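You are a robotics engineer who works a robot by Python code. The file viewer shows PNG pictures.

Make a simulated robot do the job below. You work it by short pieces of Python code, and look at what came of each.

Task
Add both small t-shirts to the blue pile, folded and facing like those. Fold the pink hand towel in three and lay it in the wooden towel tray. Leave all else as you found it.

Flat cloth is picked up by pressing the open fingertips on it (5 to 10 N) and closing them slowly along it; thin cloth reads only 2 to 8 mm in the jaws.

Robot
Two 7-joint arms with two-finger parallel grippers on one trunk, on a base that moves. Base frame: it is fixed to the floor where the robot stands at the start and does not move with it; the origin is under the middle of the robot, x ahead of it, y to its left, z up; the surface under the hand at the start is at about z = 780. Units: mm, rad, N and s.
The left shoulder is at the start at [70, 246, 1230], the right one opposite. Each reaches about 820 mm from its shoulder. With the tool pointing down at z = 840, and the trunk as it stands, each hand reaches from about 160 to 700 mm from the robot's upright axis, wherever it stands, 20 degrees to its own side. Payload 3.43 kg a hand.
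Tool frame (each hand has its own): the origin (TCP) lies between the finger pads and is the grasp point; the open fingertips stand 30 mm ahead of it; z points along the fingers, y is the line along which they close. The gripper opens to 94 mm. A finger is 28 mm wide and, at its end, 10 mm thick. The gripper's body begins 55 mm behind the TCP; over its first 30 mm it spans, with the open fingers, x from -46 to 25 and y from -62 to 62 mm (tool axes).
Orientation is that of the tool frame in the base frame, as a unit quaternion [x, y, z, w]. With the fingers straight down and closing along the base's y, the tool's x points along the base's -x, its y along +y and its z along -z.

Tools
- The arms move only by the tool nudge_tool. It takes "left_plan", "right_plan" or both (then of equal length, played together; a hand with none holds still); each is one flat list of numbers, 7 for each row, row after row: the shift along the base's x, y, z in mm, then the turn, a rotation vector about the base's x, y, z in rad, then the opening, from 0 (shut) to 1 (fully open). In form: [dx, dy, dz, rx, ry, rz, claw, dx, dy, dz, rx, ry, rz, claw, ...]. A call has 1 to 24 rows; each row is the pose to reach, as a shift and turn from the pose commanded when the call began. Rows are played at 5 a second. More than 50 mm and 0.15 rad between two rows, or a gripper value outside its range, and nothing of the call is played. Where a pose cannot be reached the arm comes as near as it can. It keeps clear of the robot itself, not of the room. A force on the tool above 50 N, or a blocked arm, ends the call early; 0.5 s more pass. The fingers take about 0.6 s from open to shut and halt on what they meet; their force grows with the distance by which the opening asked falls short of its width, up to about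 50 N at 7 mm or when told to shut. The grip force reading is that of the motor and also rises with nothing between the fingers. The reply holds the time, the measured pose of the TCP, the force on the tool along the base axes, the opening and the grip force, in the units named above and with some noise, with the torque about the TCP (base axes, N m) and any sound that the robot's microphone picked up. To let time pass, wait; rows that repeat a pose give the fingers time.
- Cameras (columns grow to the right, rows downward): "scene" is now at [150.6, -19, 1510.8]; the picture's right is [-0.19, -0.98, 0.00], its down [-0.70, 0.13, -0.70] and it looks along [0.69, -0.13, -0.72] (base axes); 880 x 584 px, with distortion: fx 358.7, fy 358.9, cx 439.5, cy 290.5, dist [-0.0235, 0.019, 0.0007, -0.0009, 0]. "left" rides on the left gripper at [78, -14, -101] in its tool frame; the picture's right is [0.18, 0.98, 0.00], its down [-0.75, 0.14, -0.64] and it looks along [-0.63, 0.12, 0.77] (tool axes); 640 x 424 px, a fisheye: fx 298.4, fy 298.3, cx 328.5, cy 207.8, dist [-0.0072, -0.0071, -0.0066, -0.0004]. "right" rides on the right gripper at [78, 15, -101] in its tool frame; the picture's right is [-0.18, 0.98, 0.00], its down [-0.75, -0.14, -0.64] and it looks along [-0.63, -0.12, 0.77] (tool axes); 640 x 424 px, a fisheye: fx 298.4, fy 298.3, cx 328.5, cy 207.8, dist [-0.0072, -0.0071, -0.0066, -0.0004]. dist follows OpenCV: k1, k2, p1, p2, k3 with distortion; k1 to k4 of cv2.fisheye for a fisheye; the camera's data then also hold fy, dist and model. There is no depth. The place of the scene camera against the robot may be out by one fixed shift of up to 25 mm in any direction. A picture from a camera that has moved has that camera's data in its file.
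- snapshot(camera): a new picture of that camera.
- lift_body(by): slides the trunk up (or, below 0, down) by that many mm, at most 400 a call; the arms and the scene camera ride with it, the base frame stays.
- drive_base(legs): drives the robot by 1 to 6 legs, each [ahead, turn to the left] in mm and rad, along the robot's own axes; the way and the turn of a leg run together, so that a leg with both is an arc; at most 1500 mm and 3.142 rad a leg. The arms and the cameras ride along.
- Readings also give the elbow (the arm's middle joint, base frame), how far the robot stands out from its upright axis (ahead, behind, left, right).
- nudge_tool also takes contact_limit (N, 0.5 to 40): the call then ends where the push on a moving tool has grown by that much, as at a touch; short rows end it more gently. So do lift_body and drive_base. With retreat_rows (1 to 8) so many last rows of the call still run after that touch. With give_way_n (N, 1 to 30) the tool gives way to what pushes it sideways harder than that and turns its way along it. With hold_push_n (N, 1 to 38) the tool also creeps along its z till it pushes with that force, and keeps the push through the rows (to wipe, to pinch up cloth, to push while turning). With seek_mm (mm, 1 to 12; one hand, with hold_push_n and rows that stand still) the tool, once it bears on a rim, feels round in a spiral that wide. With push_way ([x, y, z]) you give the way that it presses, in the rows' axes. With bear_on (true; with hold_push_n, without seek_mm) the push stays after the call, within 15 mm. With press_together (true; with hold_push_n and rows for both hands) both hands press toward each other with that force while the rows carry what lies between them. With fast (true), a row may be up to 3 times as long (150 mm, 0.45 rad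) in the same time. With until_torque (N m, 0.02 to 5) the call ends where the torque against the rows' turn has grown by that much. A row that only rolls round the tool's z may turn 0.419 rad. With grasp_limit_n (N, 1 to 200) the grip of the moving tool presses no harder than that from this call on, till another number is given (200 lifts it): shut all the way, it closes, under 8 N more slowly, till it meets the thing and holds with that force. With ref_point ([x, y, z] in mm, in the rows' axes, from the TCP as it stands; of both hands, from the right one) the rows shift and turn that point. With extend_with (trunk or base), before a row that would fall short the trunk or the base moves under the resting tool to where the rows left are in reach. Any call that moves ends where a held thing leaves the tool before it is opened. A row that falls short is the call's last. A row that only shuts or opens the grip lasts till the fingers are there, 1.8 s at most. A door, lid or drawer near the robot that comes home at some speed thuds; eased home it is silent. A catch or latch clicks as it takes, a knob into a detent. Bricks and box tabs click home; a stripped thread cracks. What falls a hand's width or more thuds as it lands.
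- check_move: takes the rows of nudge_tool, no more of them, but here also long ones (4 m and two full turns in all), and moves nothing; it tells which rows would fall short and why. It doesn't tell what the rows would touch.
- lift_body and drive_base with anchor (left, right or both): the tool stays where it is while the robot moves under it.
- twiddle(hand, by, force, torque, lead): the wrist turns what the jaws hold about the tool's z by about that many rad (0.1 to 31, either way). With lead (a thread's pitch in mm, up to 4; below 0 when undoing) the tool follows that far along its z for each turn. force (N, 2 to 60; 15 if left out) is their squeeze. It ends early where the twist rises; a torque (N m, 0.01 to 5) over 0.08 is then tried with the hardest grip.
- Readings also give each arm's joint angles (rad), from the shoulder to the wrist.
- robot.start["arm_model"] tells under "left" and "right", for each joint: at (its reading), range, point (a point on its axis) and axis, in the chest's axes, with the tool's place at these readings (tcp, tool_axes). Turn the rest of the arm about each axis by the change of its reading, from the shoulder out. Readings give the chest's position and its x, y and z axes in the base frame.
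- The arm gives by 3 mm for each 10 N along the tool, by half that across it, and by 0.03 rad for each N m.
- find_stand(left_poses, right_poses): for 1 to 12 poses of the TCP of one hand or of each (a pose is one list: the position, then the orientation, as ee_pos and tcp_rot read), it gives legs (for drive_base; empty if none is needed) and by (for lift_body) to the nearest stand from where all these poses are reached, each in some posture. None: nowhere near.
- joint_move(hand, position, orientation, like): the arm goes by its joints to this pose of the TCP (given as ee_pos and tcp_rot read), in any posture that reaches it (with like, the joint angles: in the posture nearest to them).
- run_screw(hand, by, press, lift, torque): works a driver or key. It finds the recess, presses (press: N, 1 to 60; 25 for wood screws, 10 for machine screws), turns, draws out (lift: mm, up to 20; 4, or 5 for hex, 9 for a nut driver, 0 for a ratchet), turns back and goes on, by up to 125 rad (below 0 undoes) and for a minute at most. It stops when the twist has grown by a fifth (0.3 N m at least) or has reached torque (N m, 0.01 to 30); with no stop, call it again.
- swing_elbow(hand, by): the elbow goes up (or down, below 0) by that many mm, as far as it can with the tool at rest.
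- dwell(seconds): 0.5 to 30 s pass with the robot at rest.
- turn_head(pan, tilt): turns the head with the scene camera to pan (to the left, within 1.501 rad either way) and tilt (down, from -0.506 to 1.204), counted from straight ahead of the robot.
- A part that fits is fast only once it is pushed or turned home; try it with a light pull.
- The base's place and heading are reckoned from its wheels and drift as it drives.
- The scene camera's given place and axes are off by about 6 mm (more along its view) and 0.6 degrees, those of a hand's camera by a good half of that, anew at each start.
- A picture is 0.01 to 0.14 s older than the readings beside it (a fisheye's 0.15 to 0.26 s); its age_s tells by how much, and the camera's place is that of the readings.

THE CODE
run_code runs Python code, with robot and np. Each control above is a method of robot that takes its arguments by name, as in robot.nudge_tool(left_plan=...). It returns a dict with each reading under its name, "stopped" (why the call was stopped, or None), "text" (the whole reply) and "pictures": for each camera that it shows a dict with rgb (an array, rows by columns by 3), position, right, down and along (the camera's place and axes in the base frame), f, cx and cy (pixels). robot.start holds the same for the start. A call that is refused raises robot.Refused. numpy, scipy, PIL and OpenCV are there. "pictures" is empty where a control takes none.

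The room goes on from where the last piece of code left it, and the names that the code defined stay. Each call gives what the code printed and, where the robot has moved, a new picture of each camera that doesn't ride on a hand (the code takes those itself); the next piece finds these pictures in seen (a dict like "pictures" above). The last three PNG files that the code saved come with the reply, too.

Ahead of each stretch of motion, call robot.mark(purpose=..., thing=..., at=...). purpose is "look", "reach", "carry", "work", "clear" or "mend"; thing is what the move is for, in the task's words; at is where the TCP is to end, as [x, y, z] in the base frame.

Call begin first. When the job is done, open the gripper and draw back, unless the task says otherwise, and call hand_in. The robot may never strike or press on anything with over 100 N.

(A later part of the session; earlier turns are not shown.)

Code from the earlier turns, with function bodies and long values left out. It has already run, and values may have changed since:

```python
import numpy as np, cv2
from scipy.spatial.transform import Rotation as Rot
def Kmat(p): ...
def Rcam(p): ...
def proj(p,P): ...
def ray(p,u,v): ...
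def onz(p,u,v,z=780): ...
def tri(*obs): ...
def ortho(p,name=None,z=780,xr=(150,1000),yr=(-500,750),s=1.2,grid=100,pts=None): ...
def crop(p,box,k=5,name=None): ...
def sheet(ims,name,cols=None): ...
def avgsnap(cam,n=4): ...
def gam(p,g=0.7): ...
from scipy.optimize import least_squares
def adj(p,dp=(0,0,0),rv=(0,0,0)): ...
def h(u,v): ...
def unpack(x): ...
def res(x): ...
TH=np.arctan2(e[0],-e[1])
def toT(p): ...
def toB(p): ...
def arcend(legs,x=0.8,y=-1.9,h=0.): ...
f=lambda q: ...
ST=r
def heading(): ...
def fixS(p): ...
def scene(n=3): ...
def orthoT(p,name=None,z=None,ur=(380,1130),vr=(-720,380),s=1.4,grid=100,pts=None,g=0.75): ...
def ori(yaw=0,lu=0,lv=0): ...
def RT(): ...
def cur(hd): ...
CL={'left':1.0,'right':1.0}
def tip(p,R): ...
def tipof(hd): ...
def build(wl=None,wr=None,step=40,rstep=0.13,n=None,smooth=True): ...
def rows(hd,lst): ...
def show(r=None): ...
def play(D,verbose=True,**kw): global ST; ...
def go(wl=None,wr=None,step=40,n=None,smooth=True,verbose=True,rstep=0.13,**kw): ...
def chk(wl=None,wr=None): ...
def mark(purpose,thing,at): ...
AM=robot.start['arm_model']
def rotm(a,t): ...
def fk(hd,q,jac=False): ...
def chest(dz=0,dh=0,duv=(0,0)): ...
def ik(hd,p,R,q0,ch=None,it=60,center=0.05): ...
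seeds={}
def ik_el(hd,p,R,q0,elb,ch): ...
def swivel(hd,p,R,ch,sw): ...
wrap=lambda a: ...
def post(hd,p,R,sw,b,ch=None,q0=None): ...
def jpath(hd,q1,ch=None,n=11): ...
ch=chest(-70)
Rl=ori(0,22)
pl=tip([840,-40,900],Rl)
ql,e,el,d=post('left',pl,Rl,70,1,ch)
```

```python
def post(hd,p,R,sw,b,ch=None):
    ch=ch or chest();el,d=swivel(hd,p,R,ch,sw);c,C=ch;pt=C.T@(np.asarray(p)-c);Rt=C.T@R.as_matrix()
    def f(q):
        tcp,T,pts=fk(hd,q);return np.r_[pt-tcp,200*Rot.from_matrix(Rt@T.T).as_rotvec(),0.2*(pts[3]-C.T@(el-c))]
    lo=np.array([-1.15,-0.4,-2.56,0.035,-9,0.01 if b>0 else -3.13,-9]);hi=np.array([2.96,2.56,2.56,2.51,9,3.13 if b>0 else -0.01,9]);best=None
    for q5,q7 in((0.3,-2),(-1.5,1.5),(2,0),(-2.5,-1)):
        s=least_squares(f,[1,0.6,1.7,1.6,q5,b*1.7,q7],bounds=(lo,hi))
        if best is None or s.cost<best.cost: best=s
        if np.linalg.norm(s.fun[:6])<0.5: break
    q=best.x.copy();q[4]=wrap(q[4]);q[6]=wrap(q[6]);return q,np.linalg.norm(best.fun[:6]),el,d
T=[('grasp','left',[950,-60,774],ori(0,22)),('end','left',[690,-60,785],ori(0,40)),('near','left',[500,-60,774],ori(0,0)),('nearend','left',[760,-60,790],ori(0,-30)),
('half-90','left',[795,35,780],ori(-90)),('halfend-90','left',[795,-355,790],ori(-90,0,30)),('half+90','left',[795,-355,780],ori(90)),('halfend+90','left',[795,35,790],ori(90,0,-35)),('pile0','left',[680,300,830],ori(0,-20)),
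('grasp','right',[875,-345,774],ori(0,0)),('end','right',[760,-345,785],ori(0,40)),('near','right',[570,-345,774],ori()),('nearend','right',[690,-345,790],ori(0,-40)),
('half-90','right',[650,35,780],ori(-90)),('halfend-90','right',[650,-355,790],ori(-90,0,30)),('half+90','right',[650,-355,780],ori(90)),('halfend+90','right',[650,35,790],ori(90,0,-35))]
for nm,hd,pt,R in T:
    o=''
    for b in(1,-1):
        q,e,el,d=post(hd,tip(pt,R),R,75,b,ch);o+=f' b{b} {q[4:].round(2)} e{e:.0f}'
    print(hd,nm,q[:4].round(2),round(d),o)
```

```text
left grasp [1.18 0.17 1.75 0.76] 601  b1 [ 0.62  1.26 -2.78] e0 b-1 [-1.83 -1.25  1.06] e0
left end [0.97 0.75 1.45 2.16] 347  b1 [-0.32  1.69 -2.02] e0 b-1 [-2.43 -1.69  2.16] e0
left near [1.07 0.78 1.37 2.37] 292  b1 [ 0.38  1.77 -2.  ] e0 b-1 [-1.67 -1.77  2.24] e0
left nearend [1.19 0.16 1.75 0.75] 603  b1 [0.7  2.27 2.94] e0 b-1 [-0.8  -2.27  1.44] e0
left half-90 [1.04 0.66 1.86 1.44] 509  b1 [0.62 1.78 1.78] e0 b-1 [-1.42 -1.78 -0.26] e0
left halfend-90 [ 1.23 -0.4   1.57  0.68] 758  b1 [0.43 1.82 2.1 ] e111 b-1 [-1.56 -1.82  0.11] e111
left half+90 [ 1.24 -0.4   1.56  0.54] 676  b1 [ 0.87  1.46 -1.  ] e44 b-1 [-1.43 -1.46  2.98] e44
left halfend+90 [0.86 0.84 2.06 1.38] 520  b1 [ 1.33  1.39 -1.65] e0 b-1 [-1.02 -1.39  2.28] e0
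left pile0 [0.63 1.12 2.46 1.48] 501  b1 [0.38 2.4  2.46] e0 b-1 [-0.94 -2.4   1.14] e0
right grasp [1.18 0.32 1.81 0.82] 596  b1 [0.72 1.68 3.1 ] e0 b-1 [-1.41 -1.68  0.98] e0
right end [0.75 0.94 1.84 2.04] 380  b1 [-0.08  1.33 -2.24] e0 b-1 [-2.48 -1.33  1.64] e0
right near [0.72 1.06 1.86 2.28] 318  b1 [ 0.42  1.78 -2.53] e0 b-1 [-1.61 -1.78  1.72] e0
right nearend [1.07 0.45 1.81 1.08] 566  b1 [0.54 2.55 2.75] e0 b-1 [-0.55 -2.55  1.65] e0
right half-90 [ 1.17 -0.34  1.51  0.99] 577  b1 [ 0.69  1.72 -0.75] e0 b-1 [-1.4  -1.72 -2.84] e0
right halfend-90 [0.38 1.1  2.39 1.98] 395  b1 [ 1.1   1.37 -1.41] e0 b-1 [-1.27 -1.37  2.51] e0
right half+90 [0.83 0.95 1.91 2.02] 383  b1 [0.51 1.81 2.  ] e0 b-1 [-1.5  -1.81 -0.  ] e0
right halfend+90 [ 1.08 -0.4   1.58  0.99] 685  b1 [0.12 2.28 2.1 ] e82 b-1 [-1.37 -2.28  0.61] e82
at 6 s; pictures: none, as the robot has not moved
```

```python
ch=chest(-100)
Rl=ori(0,10);pl=np.array([700,10,960.])
ql,e,el,d=post('left',pl,Rl,75,-1,ch);print(ql.round(2),e);jpath('left',ql,ch)
```

```text
[ 1.21  0.9   2.01  2.11 -1.1  -2.16  1.89] 0.012819754256200662
0.0 [ 759.   68. 1362.] [ 0. -0. -1.] wrist [ 758.   68. 1552.] elb [ 477.  104. 1372.]
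0.1 [ 832.  148. 1286.] [ 0.06  0.46 -0.88] wrist [ 820.   60. 1454.] elb [ 508.  122. 1346.]
0.2 [ 920.  172. 1239.] [ 0.36  0.69 -0.64] wrist [ 852.   42. 1360.] elb [ 534.  141. 1317.]
0.3 [1000.  120. 1202.] [ 0.75  0.53 -0.4 ] wrist [ 858.   19. 1278.] elb [ 554.  160. 1284.]
0.4 [1030.    9. 1170.] [ 0.97  0.06 -0.24] wrist [ 846.   -3. 1216.] elb [ 567.  180. 1249.]
0.5 [ 986. -114. 1145.] [ 0.86 -0.49 -0.15] wrist [ 823.  -21. 1173.] elb [ 573.  200. 1214.]
0.6 [ 883. -196. 1120.] [ 0.47 -0.87 -0.14] wrist [ 794.  -31. 1147.] elb [ 573.  220. 1179.]
0.7 [ 767. -213. 1081.] [ 0.02 -0.96 -0.29] wrist [ 764.  -31. 1137.] elb [ 566.  240. 1146.]
0.8 [ 687. -171. 1024.] [-0.24 -0.78 -0.58] wrist [ 732.  -23. 1135.] elb [ 554.  260. 1117.]
0.9 [669. -90. 971.] [-0.17 -0.43 -0.89] wrist [ 701.   -9. 1140.] elb [ 536.  280. 1091.]
1.0 [700.  10. 960.] [ 0.17 -0.   -0.98] wrist [ 667.   10. 1147.] elb [ 513.  299. 1071.]
at 6 s; pictures: none, as the robot has not moved
```

```python
mark('reach','orange t-shirt',[925,-58,860])
ST=robot.lift_body(by=-100)
Rl=ori(180,20);Rr=ori(0,0)
wl=[([765,50,1240],ori(-60,5),.9),([785,20,1100],ori(-120,12),.75),([830,-15,965],ori(-170,20),.6),(tip([925,-58,835],Rl),Rl,.53)]
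wr=[([725,-320,1230],Rr,.9),([765,-330,1090],Rr,.75),([820,-338,960],Rr,.6),(tip([872,-342,835],Rr),Rr,.53)]
chk(wl+[(tip([950,-60,774],Rl),Rl,.5)],wr+[(tip([875,-345,774],Rr),Rr,.5)])
show()
```

```text
every row is in reach
left tcp [ 757.9   66.8 1362.6] tip [ 757.9   66.7 1332.6] z [ 0. -0. -1.] F [0.3 0.4 1.1] open 94.0 grip 0.1 elb [ 477.  103. 1372.] q [2.65 0.08 0.31 0.62 1.64 2.82 2.01]
right tcp [ 701.5 -311.8 1350.1] tip [ 701.5 -311.8 1320.1] z [ 0.  0. -1.] F [ 0.1 -0.1  0. ] open 94.0 grip 0.1 elb [ 420. -424. 1396.] q [ 2.81  0.14  0.6   0.99  0.67 -2.5   1.42]
t 8.4 stopped None chest z 1130.3
at 8 s; pictures: scene
```

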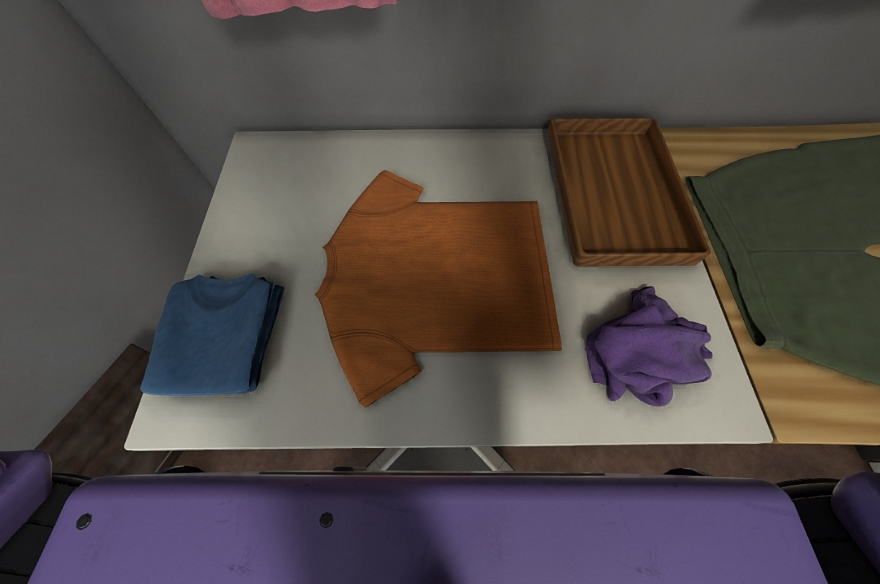

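```python
S3=scene();S3raw=avgsnap('scene')
D=build(wl,wr,step=45,rstep=0.145);N=len(D['left']);print(N)
k=min(24,N-6)
play({a:b[:k] for a,b in D.items()},verbose=False)
L3=avgsnap('left',3);R3=avgsnap('right',3)
play({a:b[k:] for a,b in D.items()})
L4=avgsnap('left',3);R4=avgsnap('right',3);S4raw=avgsnap('scene');ST4=ST
sheet([crop(gam(p),(0,0,640,424),1) for p in(L3,R3,L4,R4)],'a.png',2)
sheet([orthoT(p,ur=(780,1020),vr=vr,s=2.5,grid=50) for p,vr in((L4,(-200,80)),(R4,(-480,-200)),(S3,(-200,80)),(S3,(-480,-200)))],'b.png',2)
```

```text
27
left tcp [914.1 -58.1 863.5] tip [924.3 -58.2 835.3] z [ 0.34 -0.   -0.94] F [ 0.6  0.  -0.9] open 50.0 grip 0.1 elb [ 600.  122. 1178.] q [1.81 0.2  0.84 1.11 1.57 1.   0.61]
right tcp [ 871.5 -342.4  865.5] tip [ 871.6 -342.3  835.5] z [ 0.    0.01 -1.  ] F [ 0.8 -0.   0.1] open 50.0 grip 0.2 elb [ 584. -440. 1200.] q [ 1.9   0.17  0.55  1.01 -0.32 -1.24  0.73]
t 14.9 stopped None chest z 1129.8
["left joints allow a turn about the tool's z of: [3.491, -2.269]", "right joints allow a turn about the tool's z of: [2.618, -4.014]"]
at 15 s; pictures: scene, a.png, b.png
```

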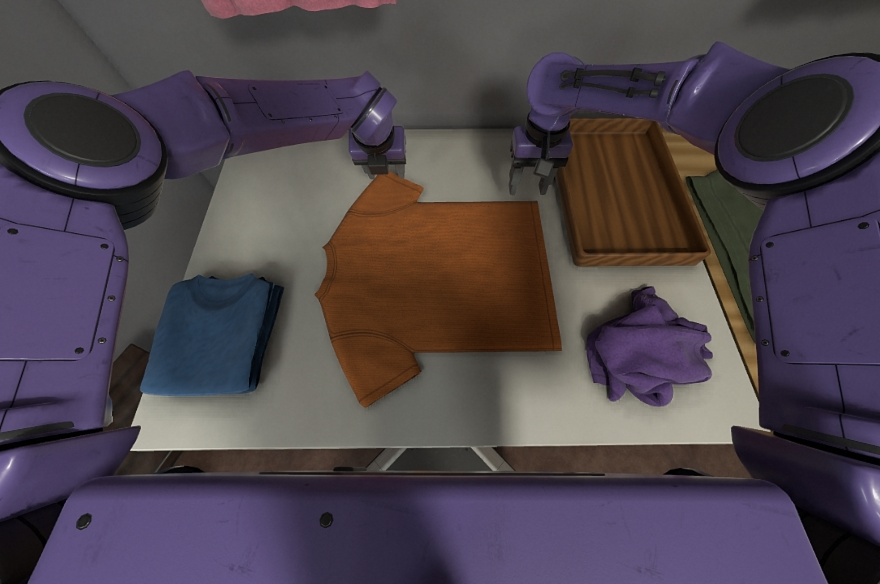

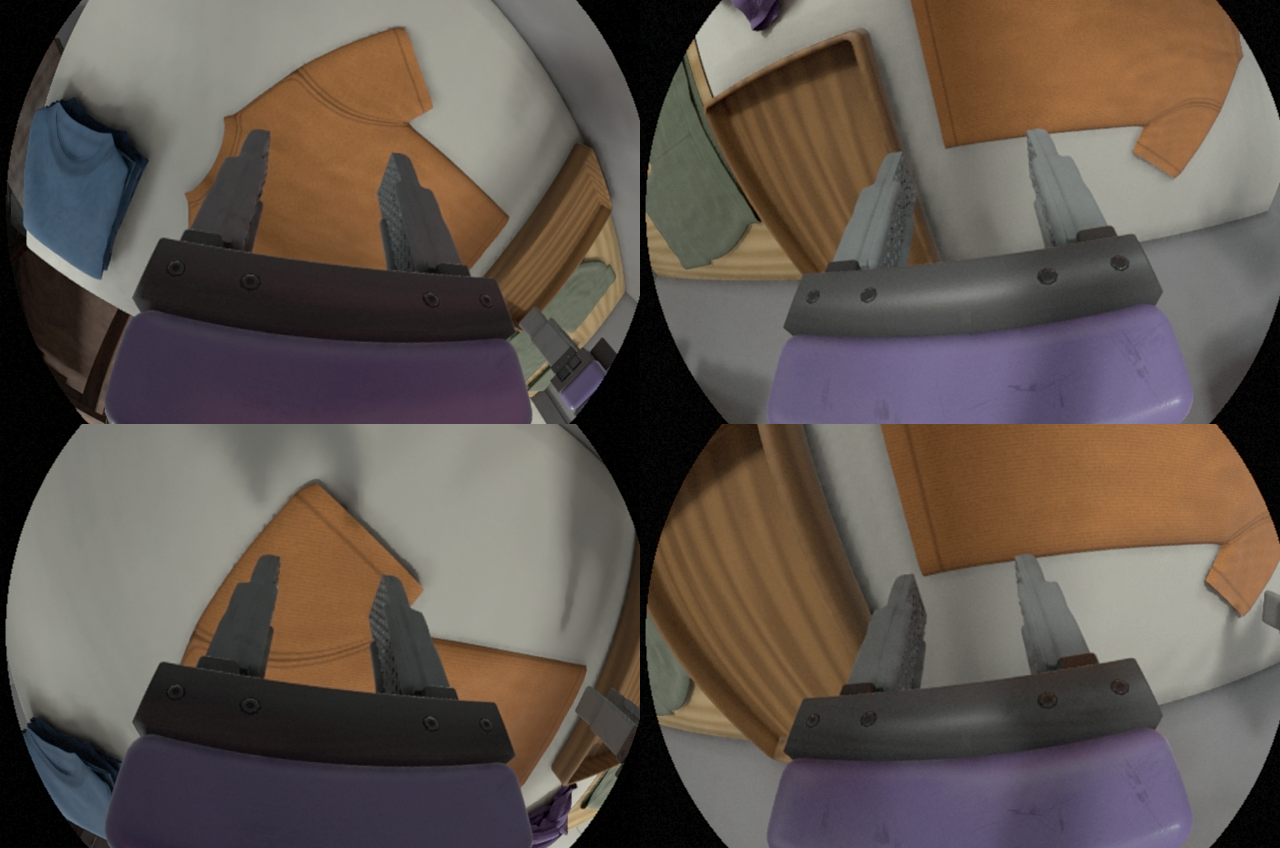

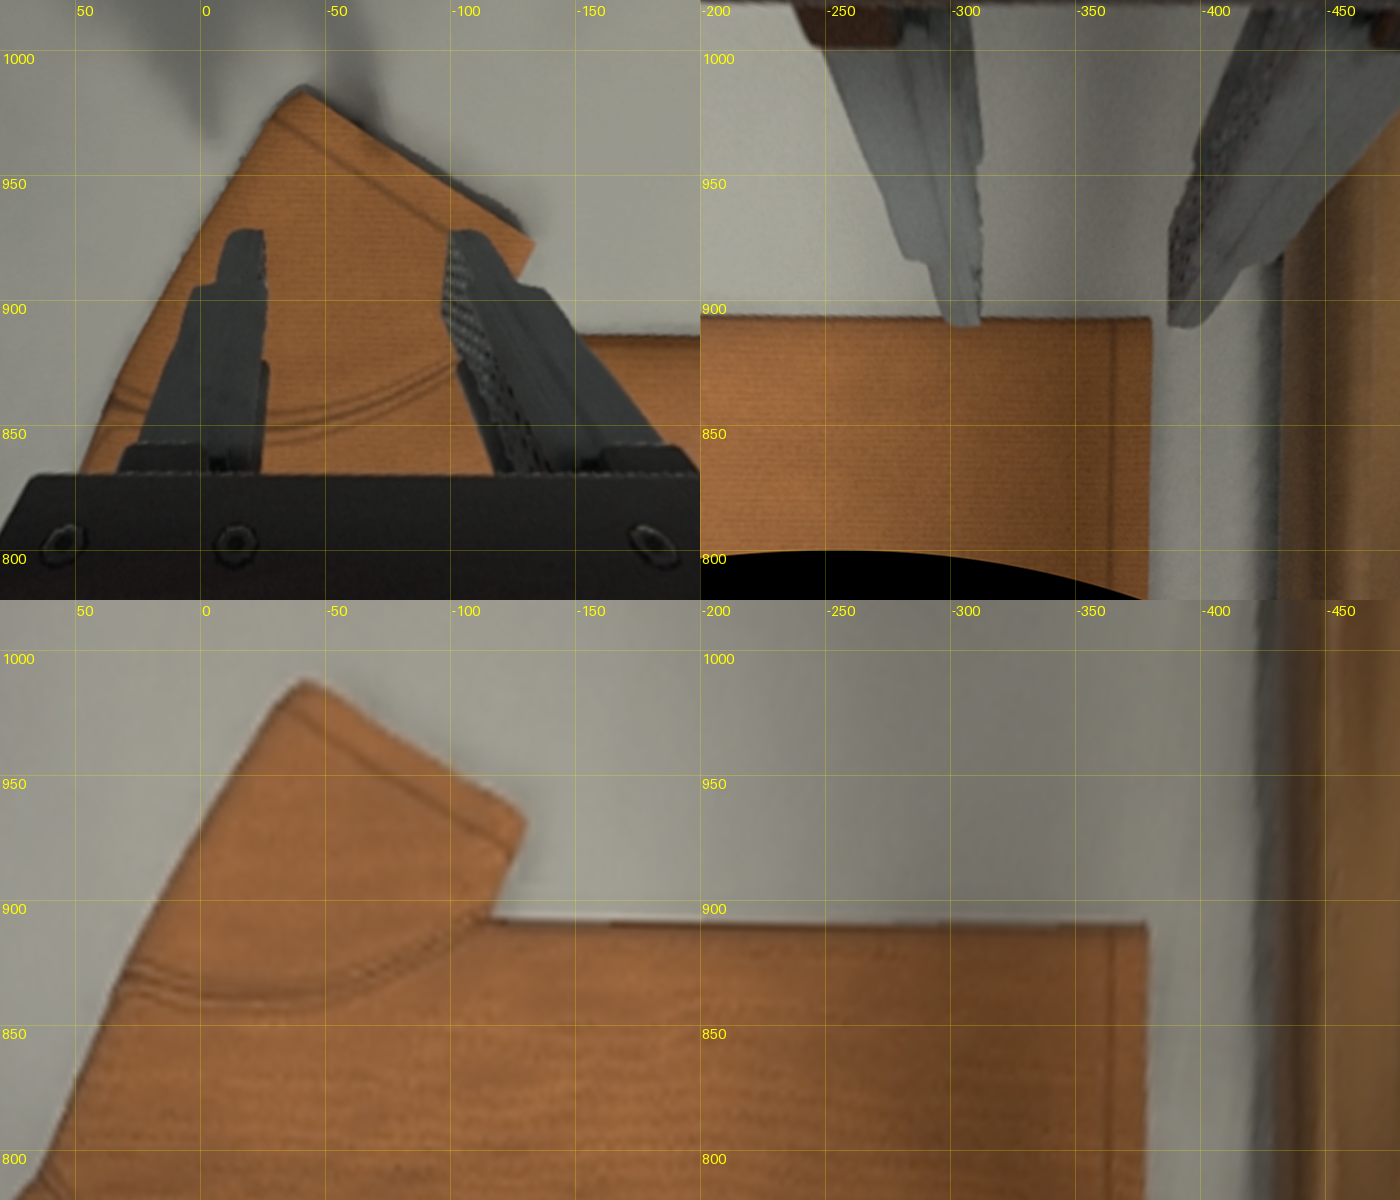

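```python
mark('reach','orange t-shirt',[942,-60,812])
Rl=ori(180,19);Rr=ori(0,0)
go([(tip([952,-60,803],Rl),Rl,.53)],[(tip([876,-344,798],Rr),Rr,.53)],step=20,verbose=False)
r=go([(tip([952,-60,773],Rl),Rl,.53)],[(tip([876,-344,768],Rr),Rr,.53)],step=3,contact_limit=4)
```

```text
HALT stopped in row 9 (right hand): the force on the tool changed by as much as was asked; the commanded pose now lies on the row's line, as far along as the tool got 15.001451951626267
left tcp [942.6 -59.8 815.7] tip [952.4 -59.8 787.4] z [ 0.33 -0.   -0.94] F [0.2 1.2 0.8] open 50.0 grip 0.0 elb [ 606.   87. 1121.] q [1.61 0.08 0.88 0.77 1.62 1.02 0.43]
right tcp [ 876.1 -343.8  813. ] tip [ 876.2 -344.   783. ] z [ 0. -0. -1.] F [0.6 0.2 1.2] open 50.0 grip 0.0 elb [ 593. -428. 1161.] q [ 1.77  0.13  0.52  0.9  -0.33 -1.18  0.67]
t 18.4 stopped stopped in row 9 (right hand): the force on the tool changed by as much as was asked; the commanded pose now lies on the row's line, as far along as the tool got chest z 1129.6
["left joints allow a turn about the tool's z of: [3.316, -2.443]", "right joints allow a turn about the tool's z of: [2.618, -4.014]", "stopped in row 9 (right hand): the force on the tool changed by as much as was asked; the commanded pose now lies on the row's line, as far along as the tool got"]
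at 18 s; pictures: scene
```

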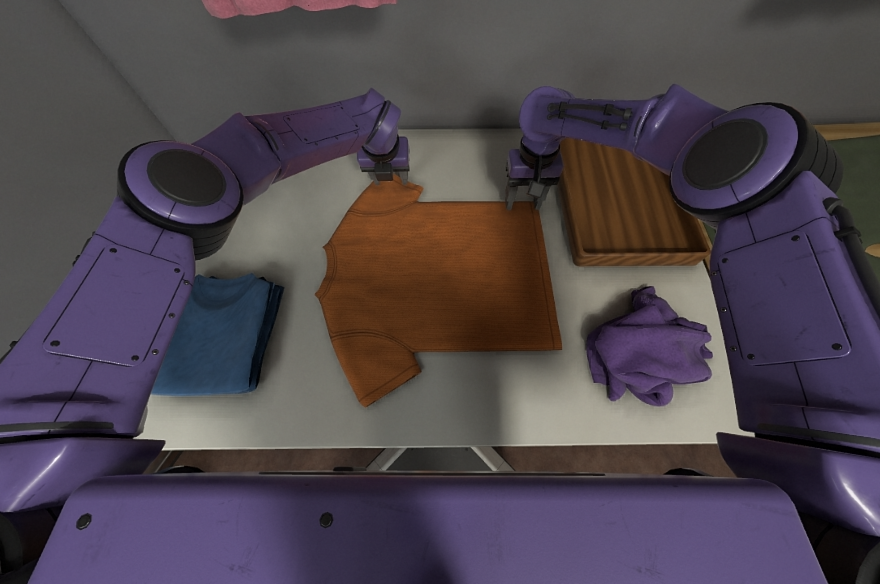

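```python
ZT=780
def pinch(hands,F=7,wait=4,nclose=8,**kw):
    global ST
    a={}
    for k in hands:
        c0=CL[k];cs=[c0]*wait+list(np.linspace(c0,0,nclose+1)[1:])+[0]
        a[k+'_plan']=[float(v) for c in cs for v in(0,0,0,0,0,0,c)]
    ST=robot.nudge_tool(**a,hold_push_n=F,push_way=[0,0,-1],**kw)
    for k in hands: CL[k]=0.
    show()
def hands(name='h.png',k=1):
    global LL,RR
    LL=avgsnap('left',2);RR=avgsnap('right',2);sheet([crop(gam(p),(0,0,640,424),k) for p in(LL,RR)],name)
pinch(['left','right'])
hands()
sheet([crop(gam(p),(180,40,480,260),3) for p in(LL,RR)],'a.png')
```

```text
left tcp [942.2 -60.2 815. ] tip [952.1 -60.4 786.7] z [ 0.33 -0.01 -0.94] F [-0.5 -0.4  6.8] open 3.6 grip 50.2 elb [ 606.   87. 1118.] q [1.6  0.08 0.88 0.76 1.62 1.01 0.43]
right tcp [ 875.4 -343.2  812.3] tip [ 875.5 -343.3  782.3] z [ 0.01 -0.   -1.  ] F [0.6 1.1 7.4] open 3.6 grip 49.7 elb [ 593. -428. 1160.] q [ 1.76  0.13  0.52  0.89 -0.33 -1.18  0.67]
t 21.5 stopped None chest z 1129.8
["left joints allow a turn about the tool's z of: [3.316, -2.443]", "right joints allow a turn about the tool's z of: [2.618, -4.014]"]
at 22 s; pictures: scene, h.png, a.png
```

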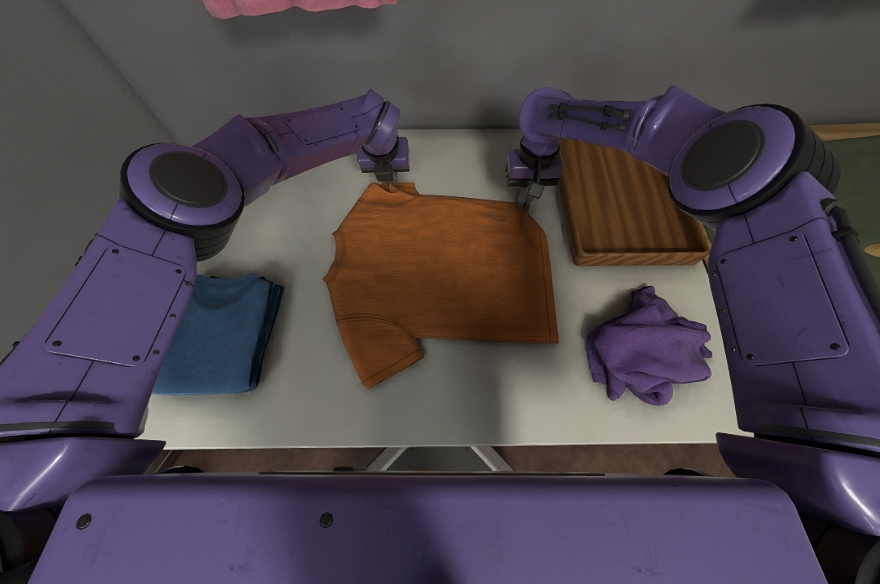

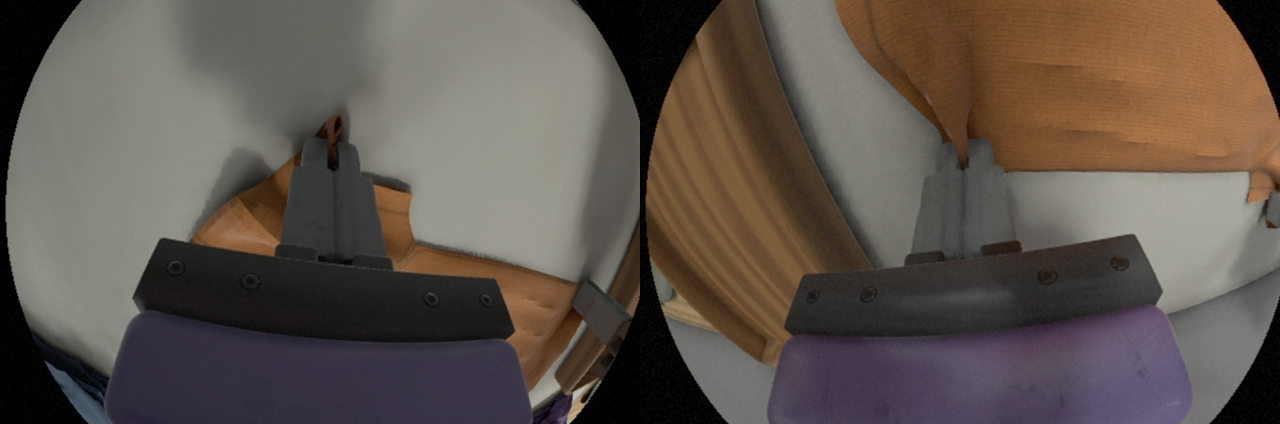

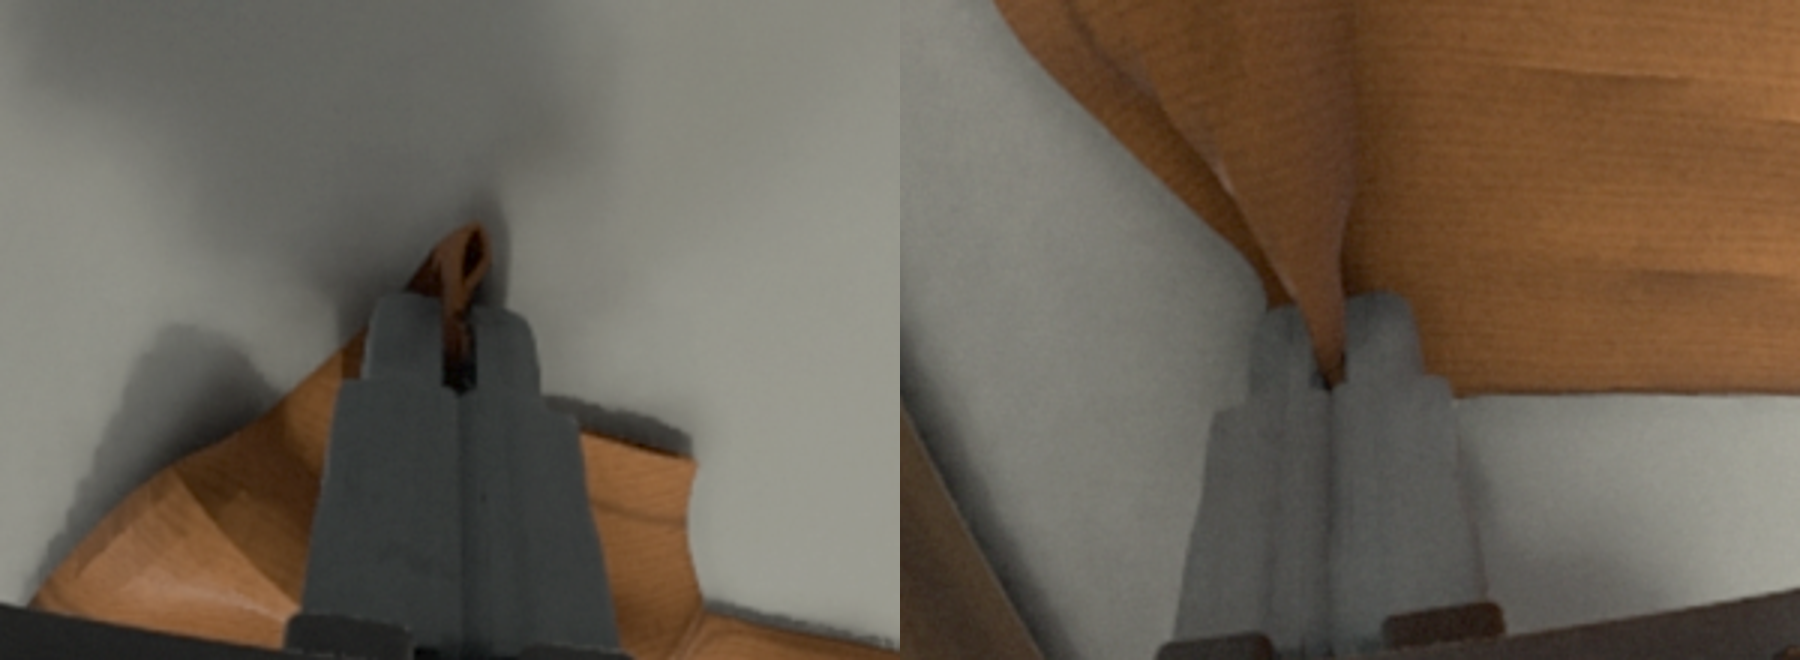

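```python
show()
S=scene();orthoT(S,'a.png',ur=(430,1030),vr=(-450,150),s=2,grid=50)
```

```text
left tcp [942.2 -60.2 815. ] tip [952.1 -60.4 786.7] z [ 0.33 -0.01 -0.94] F [-0.5 -0.4  6.8] open 3.6 grip 50.2 elb [ 606.   87. 1118.] q [1.6  0.08 0.88 0.76 1.62 1.01 0.43]
right tcp [ 875.4 -343.2  812.3] tip [ 875.5 -343.3  782.3] z [ 0.01 -0.   -1.  ] F [0.6 1.1 7.4] open 3.6 grip 49.7 elb [ 593. -428. 1160.] q [ 1.76  0.13  0.52  0.89 -0.33 -1.18  0.67]
t 21.5 stopped None chest z 1129.8
["left joints allow a turn about the tool's z of: [3.316, -2.443]", "right joints allow a turn about the tool's z of: [2.618, -4.014]"]
at 22 s; pictures: a.png
```

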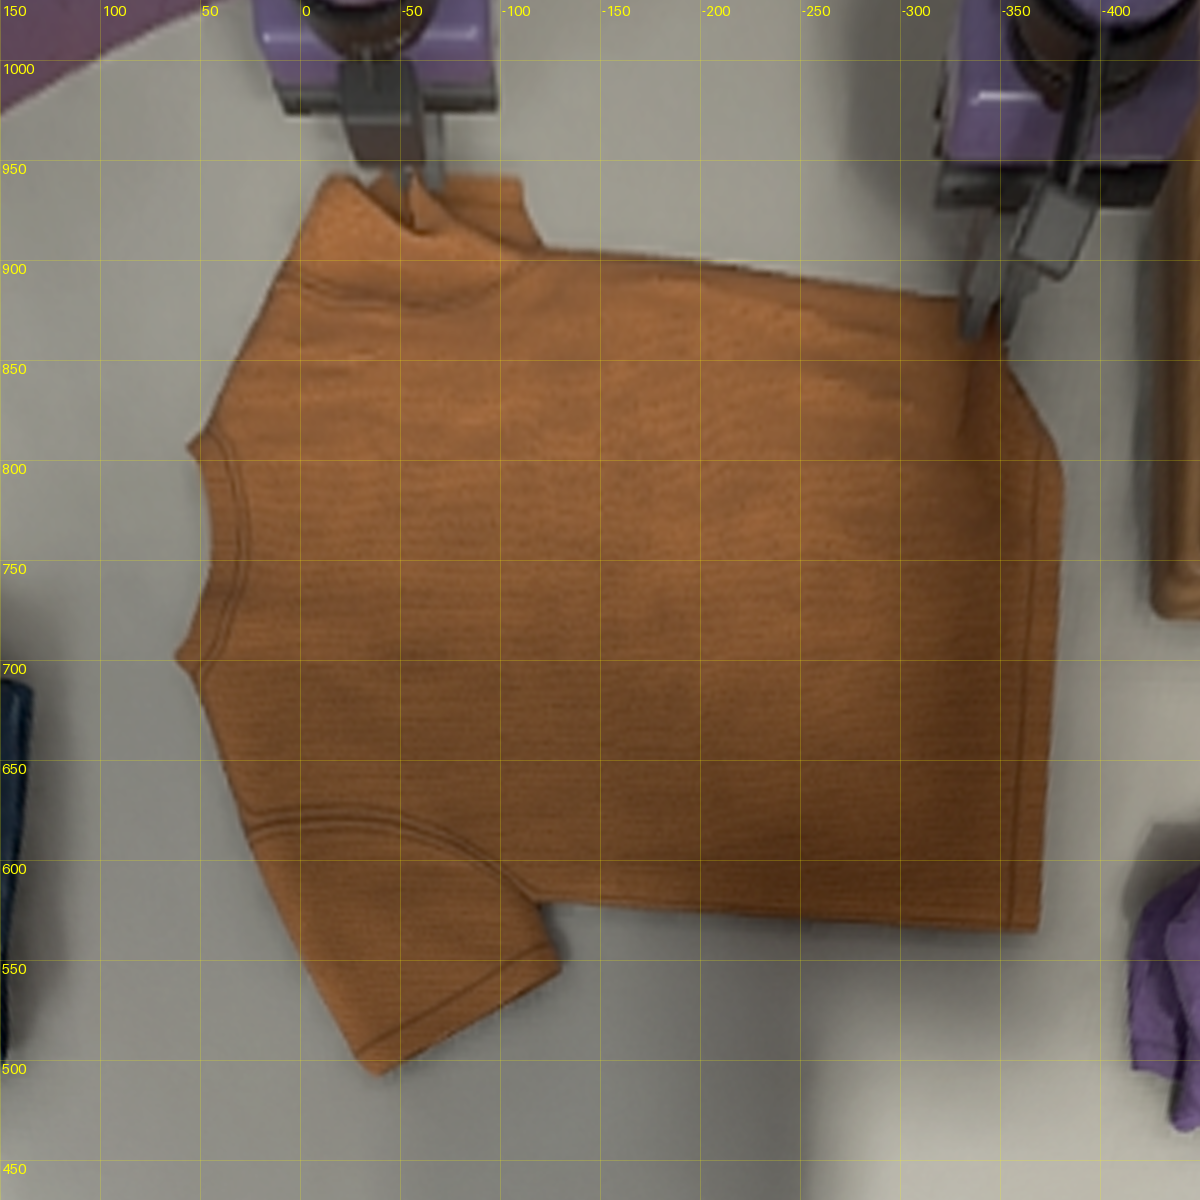

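```python
def Wp(pt,R,c): return (tip(pt,R),R,c)
mark('work','orange t-shirt',[700,-60,820])
wl=[Wp([935,-60,835],ori(180,26),0),Wp([890,-60,875],ori(180,36),0),Wp([830,-60,890],ori(180,46),0)]
wr=[Wp([868,-343,806],ori(0,12),0),Wp([848,-343,826],ori(0,26),0),Wp([820,-343,834],ori(0,38),0)]
go(wl,wr,step=18,rstep=0.08)
hands();S=scene();crop(gam(S),(280,100,620,400),4,'a.png')
```

```text
left tcp [809.4 -59.5 906.2] tip [831.  -59.4 885.4] z [ 0.72  0.   -0.69] F [-0.5 -0.4 -0.8] open 3.6 grip 50.2 elb [ 562.  157. 1270.] q [2.17 0.3  0.65 1.96 0.59 0.97 1.81]
right tcp [ 802.2 -342.6  853.5] tip [ 820.6 -342.5  829.8] z [ 0.61  0.   -0.79] F [0.5 3.3 1.1] open 3.6 grip 50.1 elb [ 534. -358. 1303.] q [ 2.32 -0.15  0.1   1.93  0.15  0.33 -0.17]
t 25.4 stopped None chest z 1129.8
["left joints allow a turn about the tool's z of: [1.92, -2.967]", "right joints allow a turn about the tool's z of: [5.934, -0.873]"]
at 26 s; pictures: scene, h.png, a.png
```

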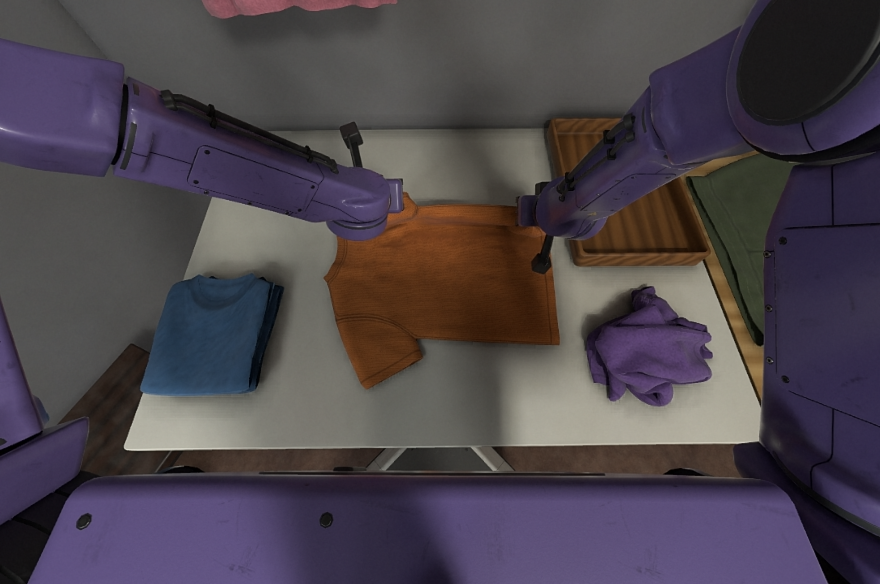

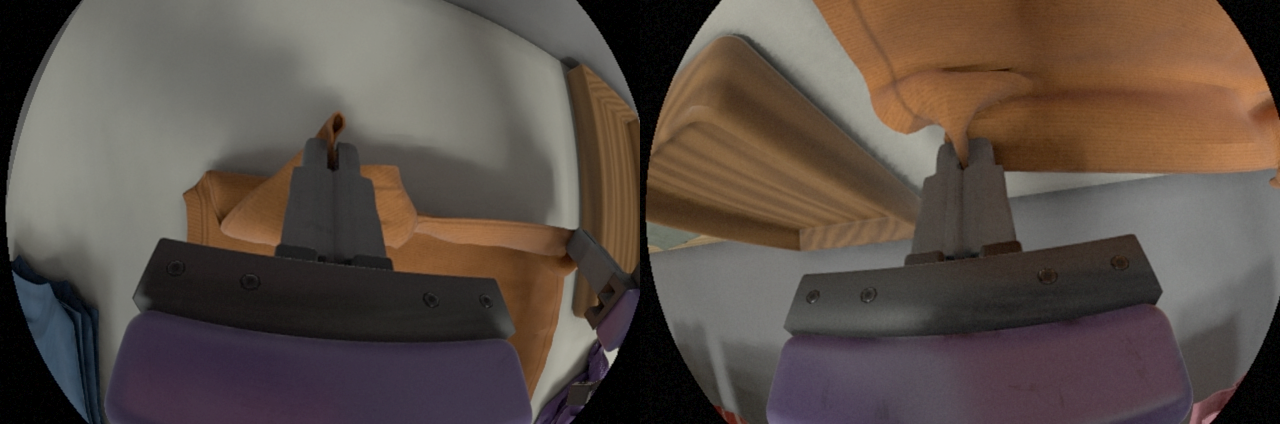

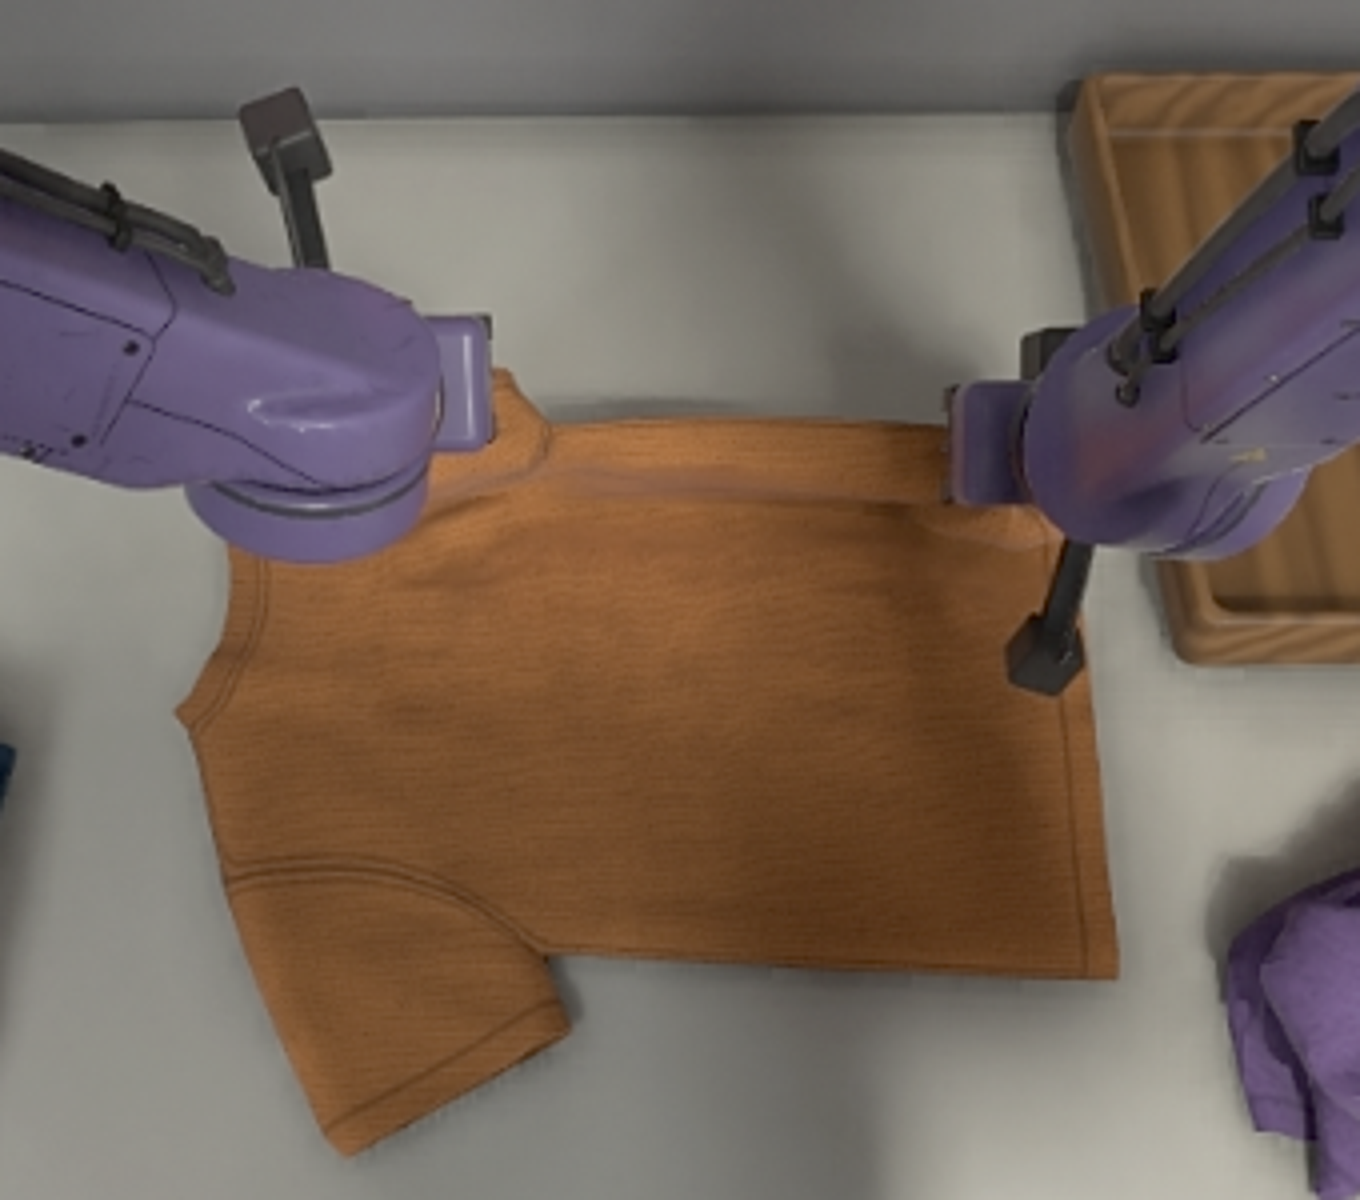

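```python
wl=[Wp([775,-60,876],ori(180,60),0),Wp([735,-60,845],ori(180,68),0),Wp([714,-60,815],ori(180,70),0)]
wr=[Wp([798,-342,840],ori(0,54),0),Wp([783,-341,831],ori(0,60),0),Wp([774,-340,817],ori(0,58),0)]
chk(wl,wr)
go(wl,wr,step=16,rstep=0.08)
hands();S=scene();crop(gam(S),(280,100,620,400),4,'a.png')
```

```text
every row is in reach
left tcp [685.6 -60.5 825.3] tip [713.8 -60.4 815. ] z [ 0.94  0.   -0.34] F [0.7 0.3 0. ] open 3.6 grip 50.0 elb [ 589.   28. 1204.] q [ 1.93 -0.16  0.42  2.18 -0.2   1.9   2.3 ]
right tcp [ 748.9 -340.4  832.7] tip [ 774.3 -340.2  816.7] z [ 0.85  0.   -0.53] F [0.3 5.  0.8] open 3.6 grip 50.1 elb [ 558. -361. 1268.] q [ 2.17 -0.14  0.15  2.15 -0.13  1.18 -0.37]
t 28.6 stopped None chest z 1129.7
["left joints allow a turn about the tool's z of: [0.698, -1.745]", "right joints allow a turn about the tool's z of: [5.585, -0.349]"]
at 29 s; pictures: scene, h.png, a.png
```

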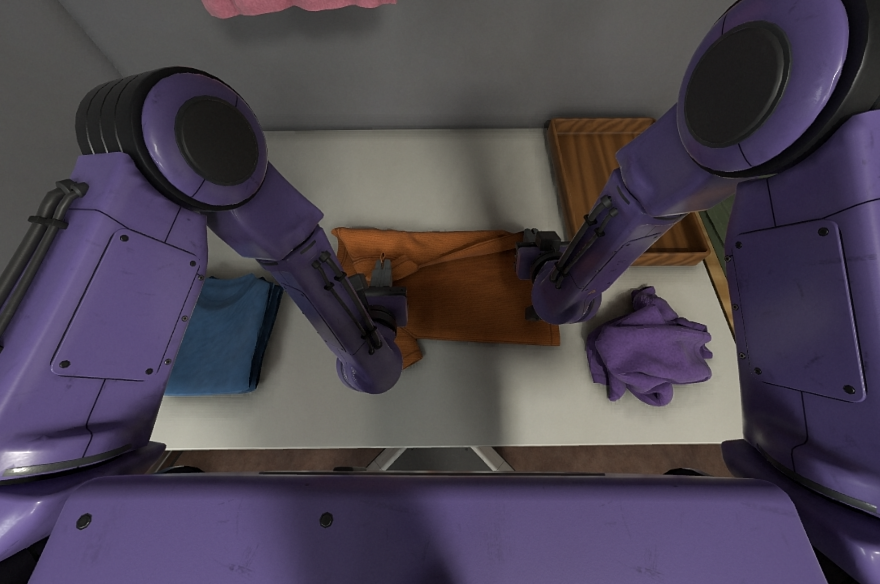

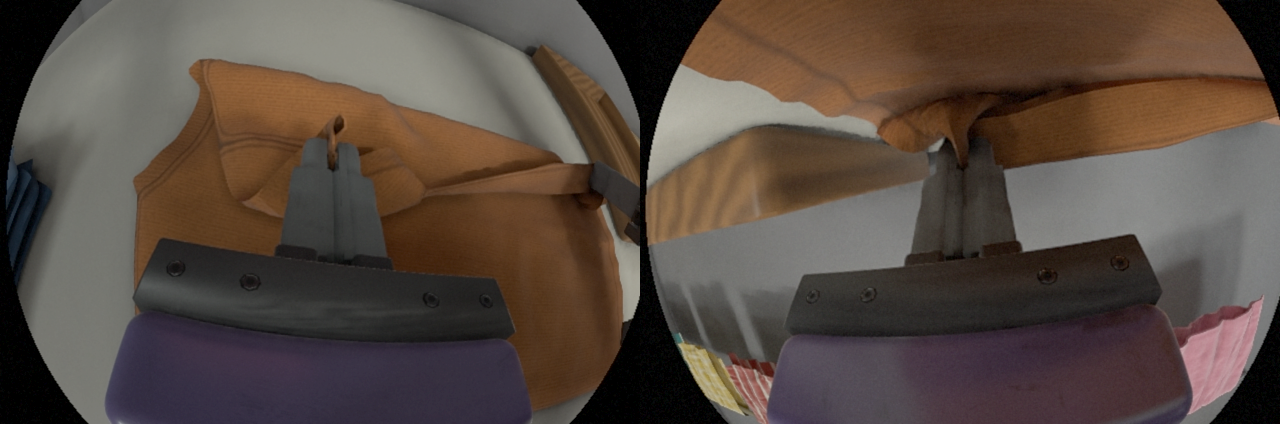

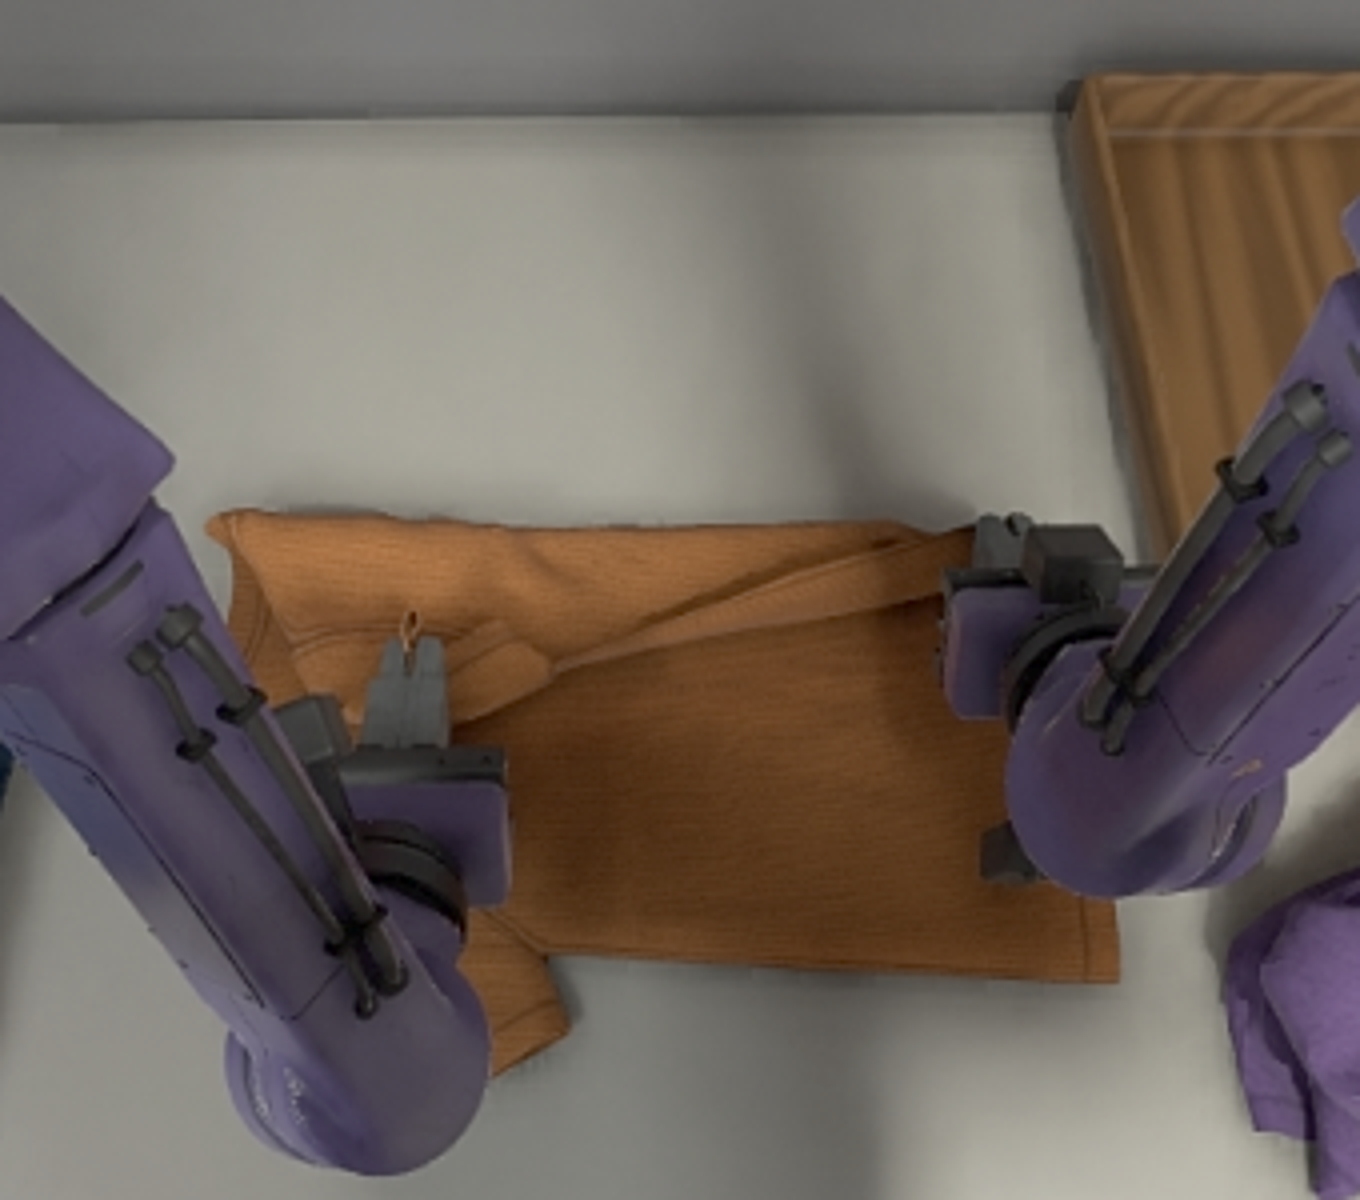

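```python
sheet([orthoT(p,ur=(530,900),vr=(-450,120),s=2.2,grid=50,z=786) for p in(S,LL)],'a.png',1)
sheet([crop(gam(LL),(120,30,640,260),3),crop(gam(RR),(120,30,640,260),3)],'b.png',1)
```

```text
at 29 s; pictures: a.png, b.png
```

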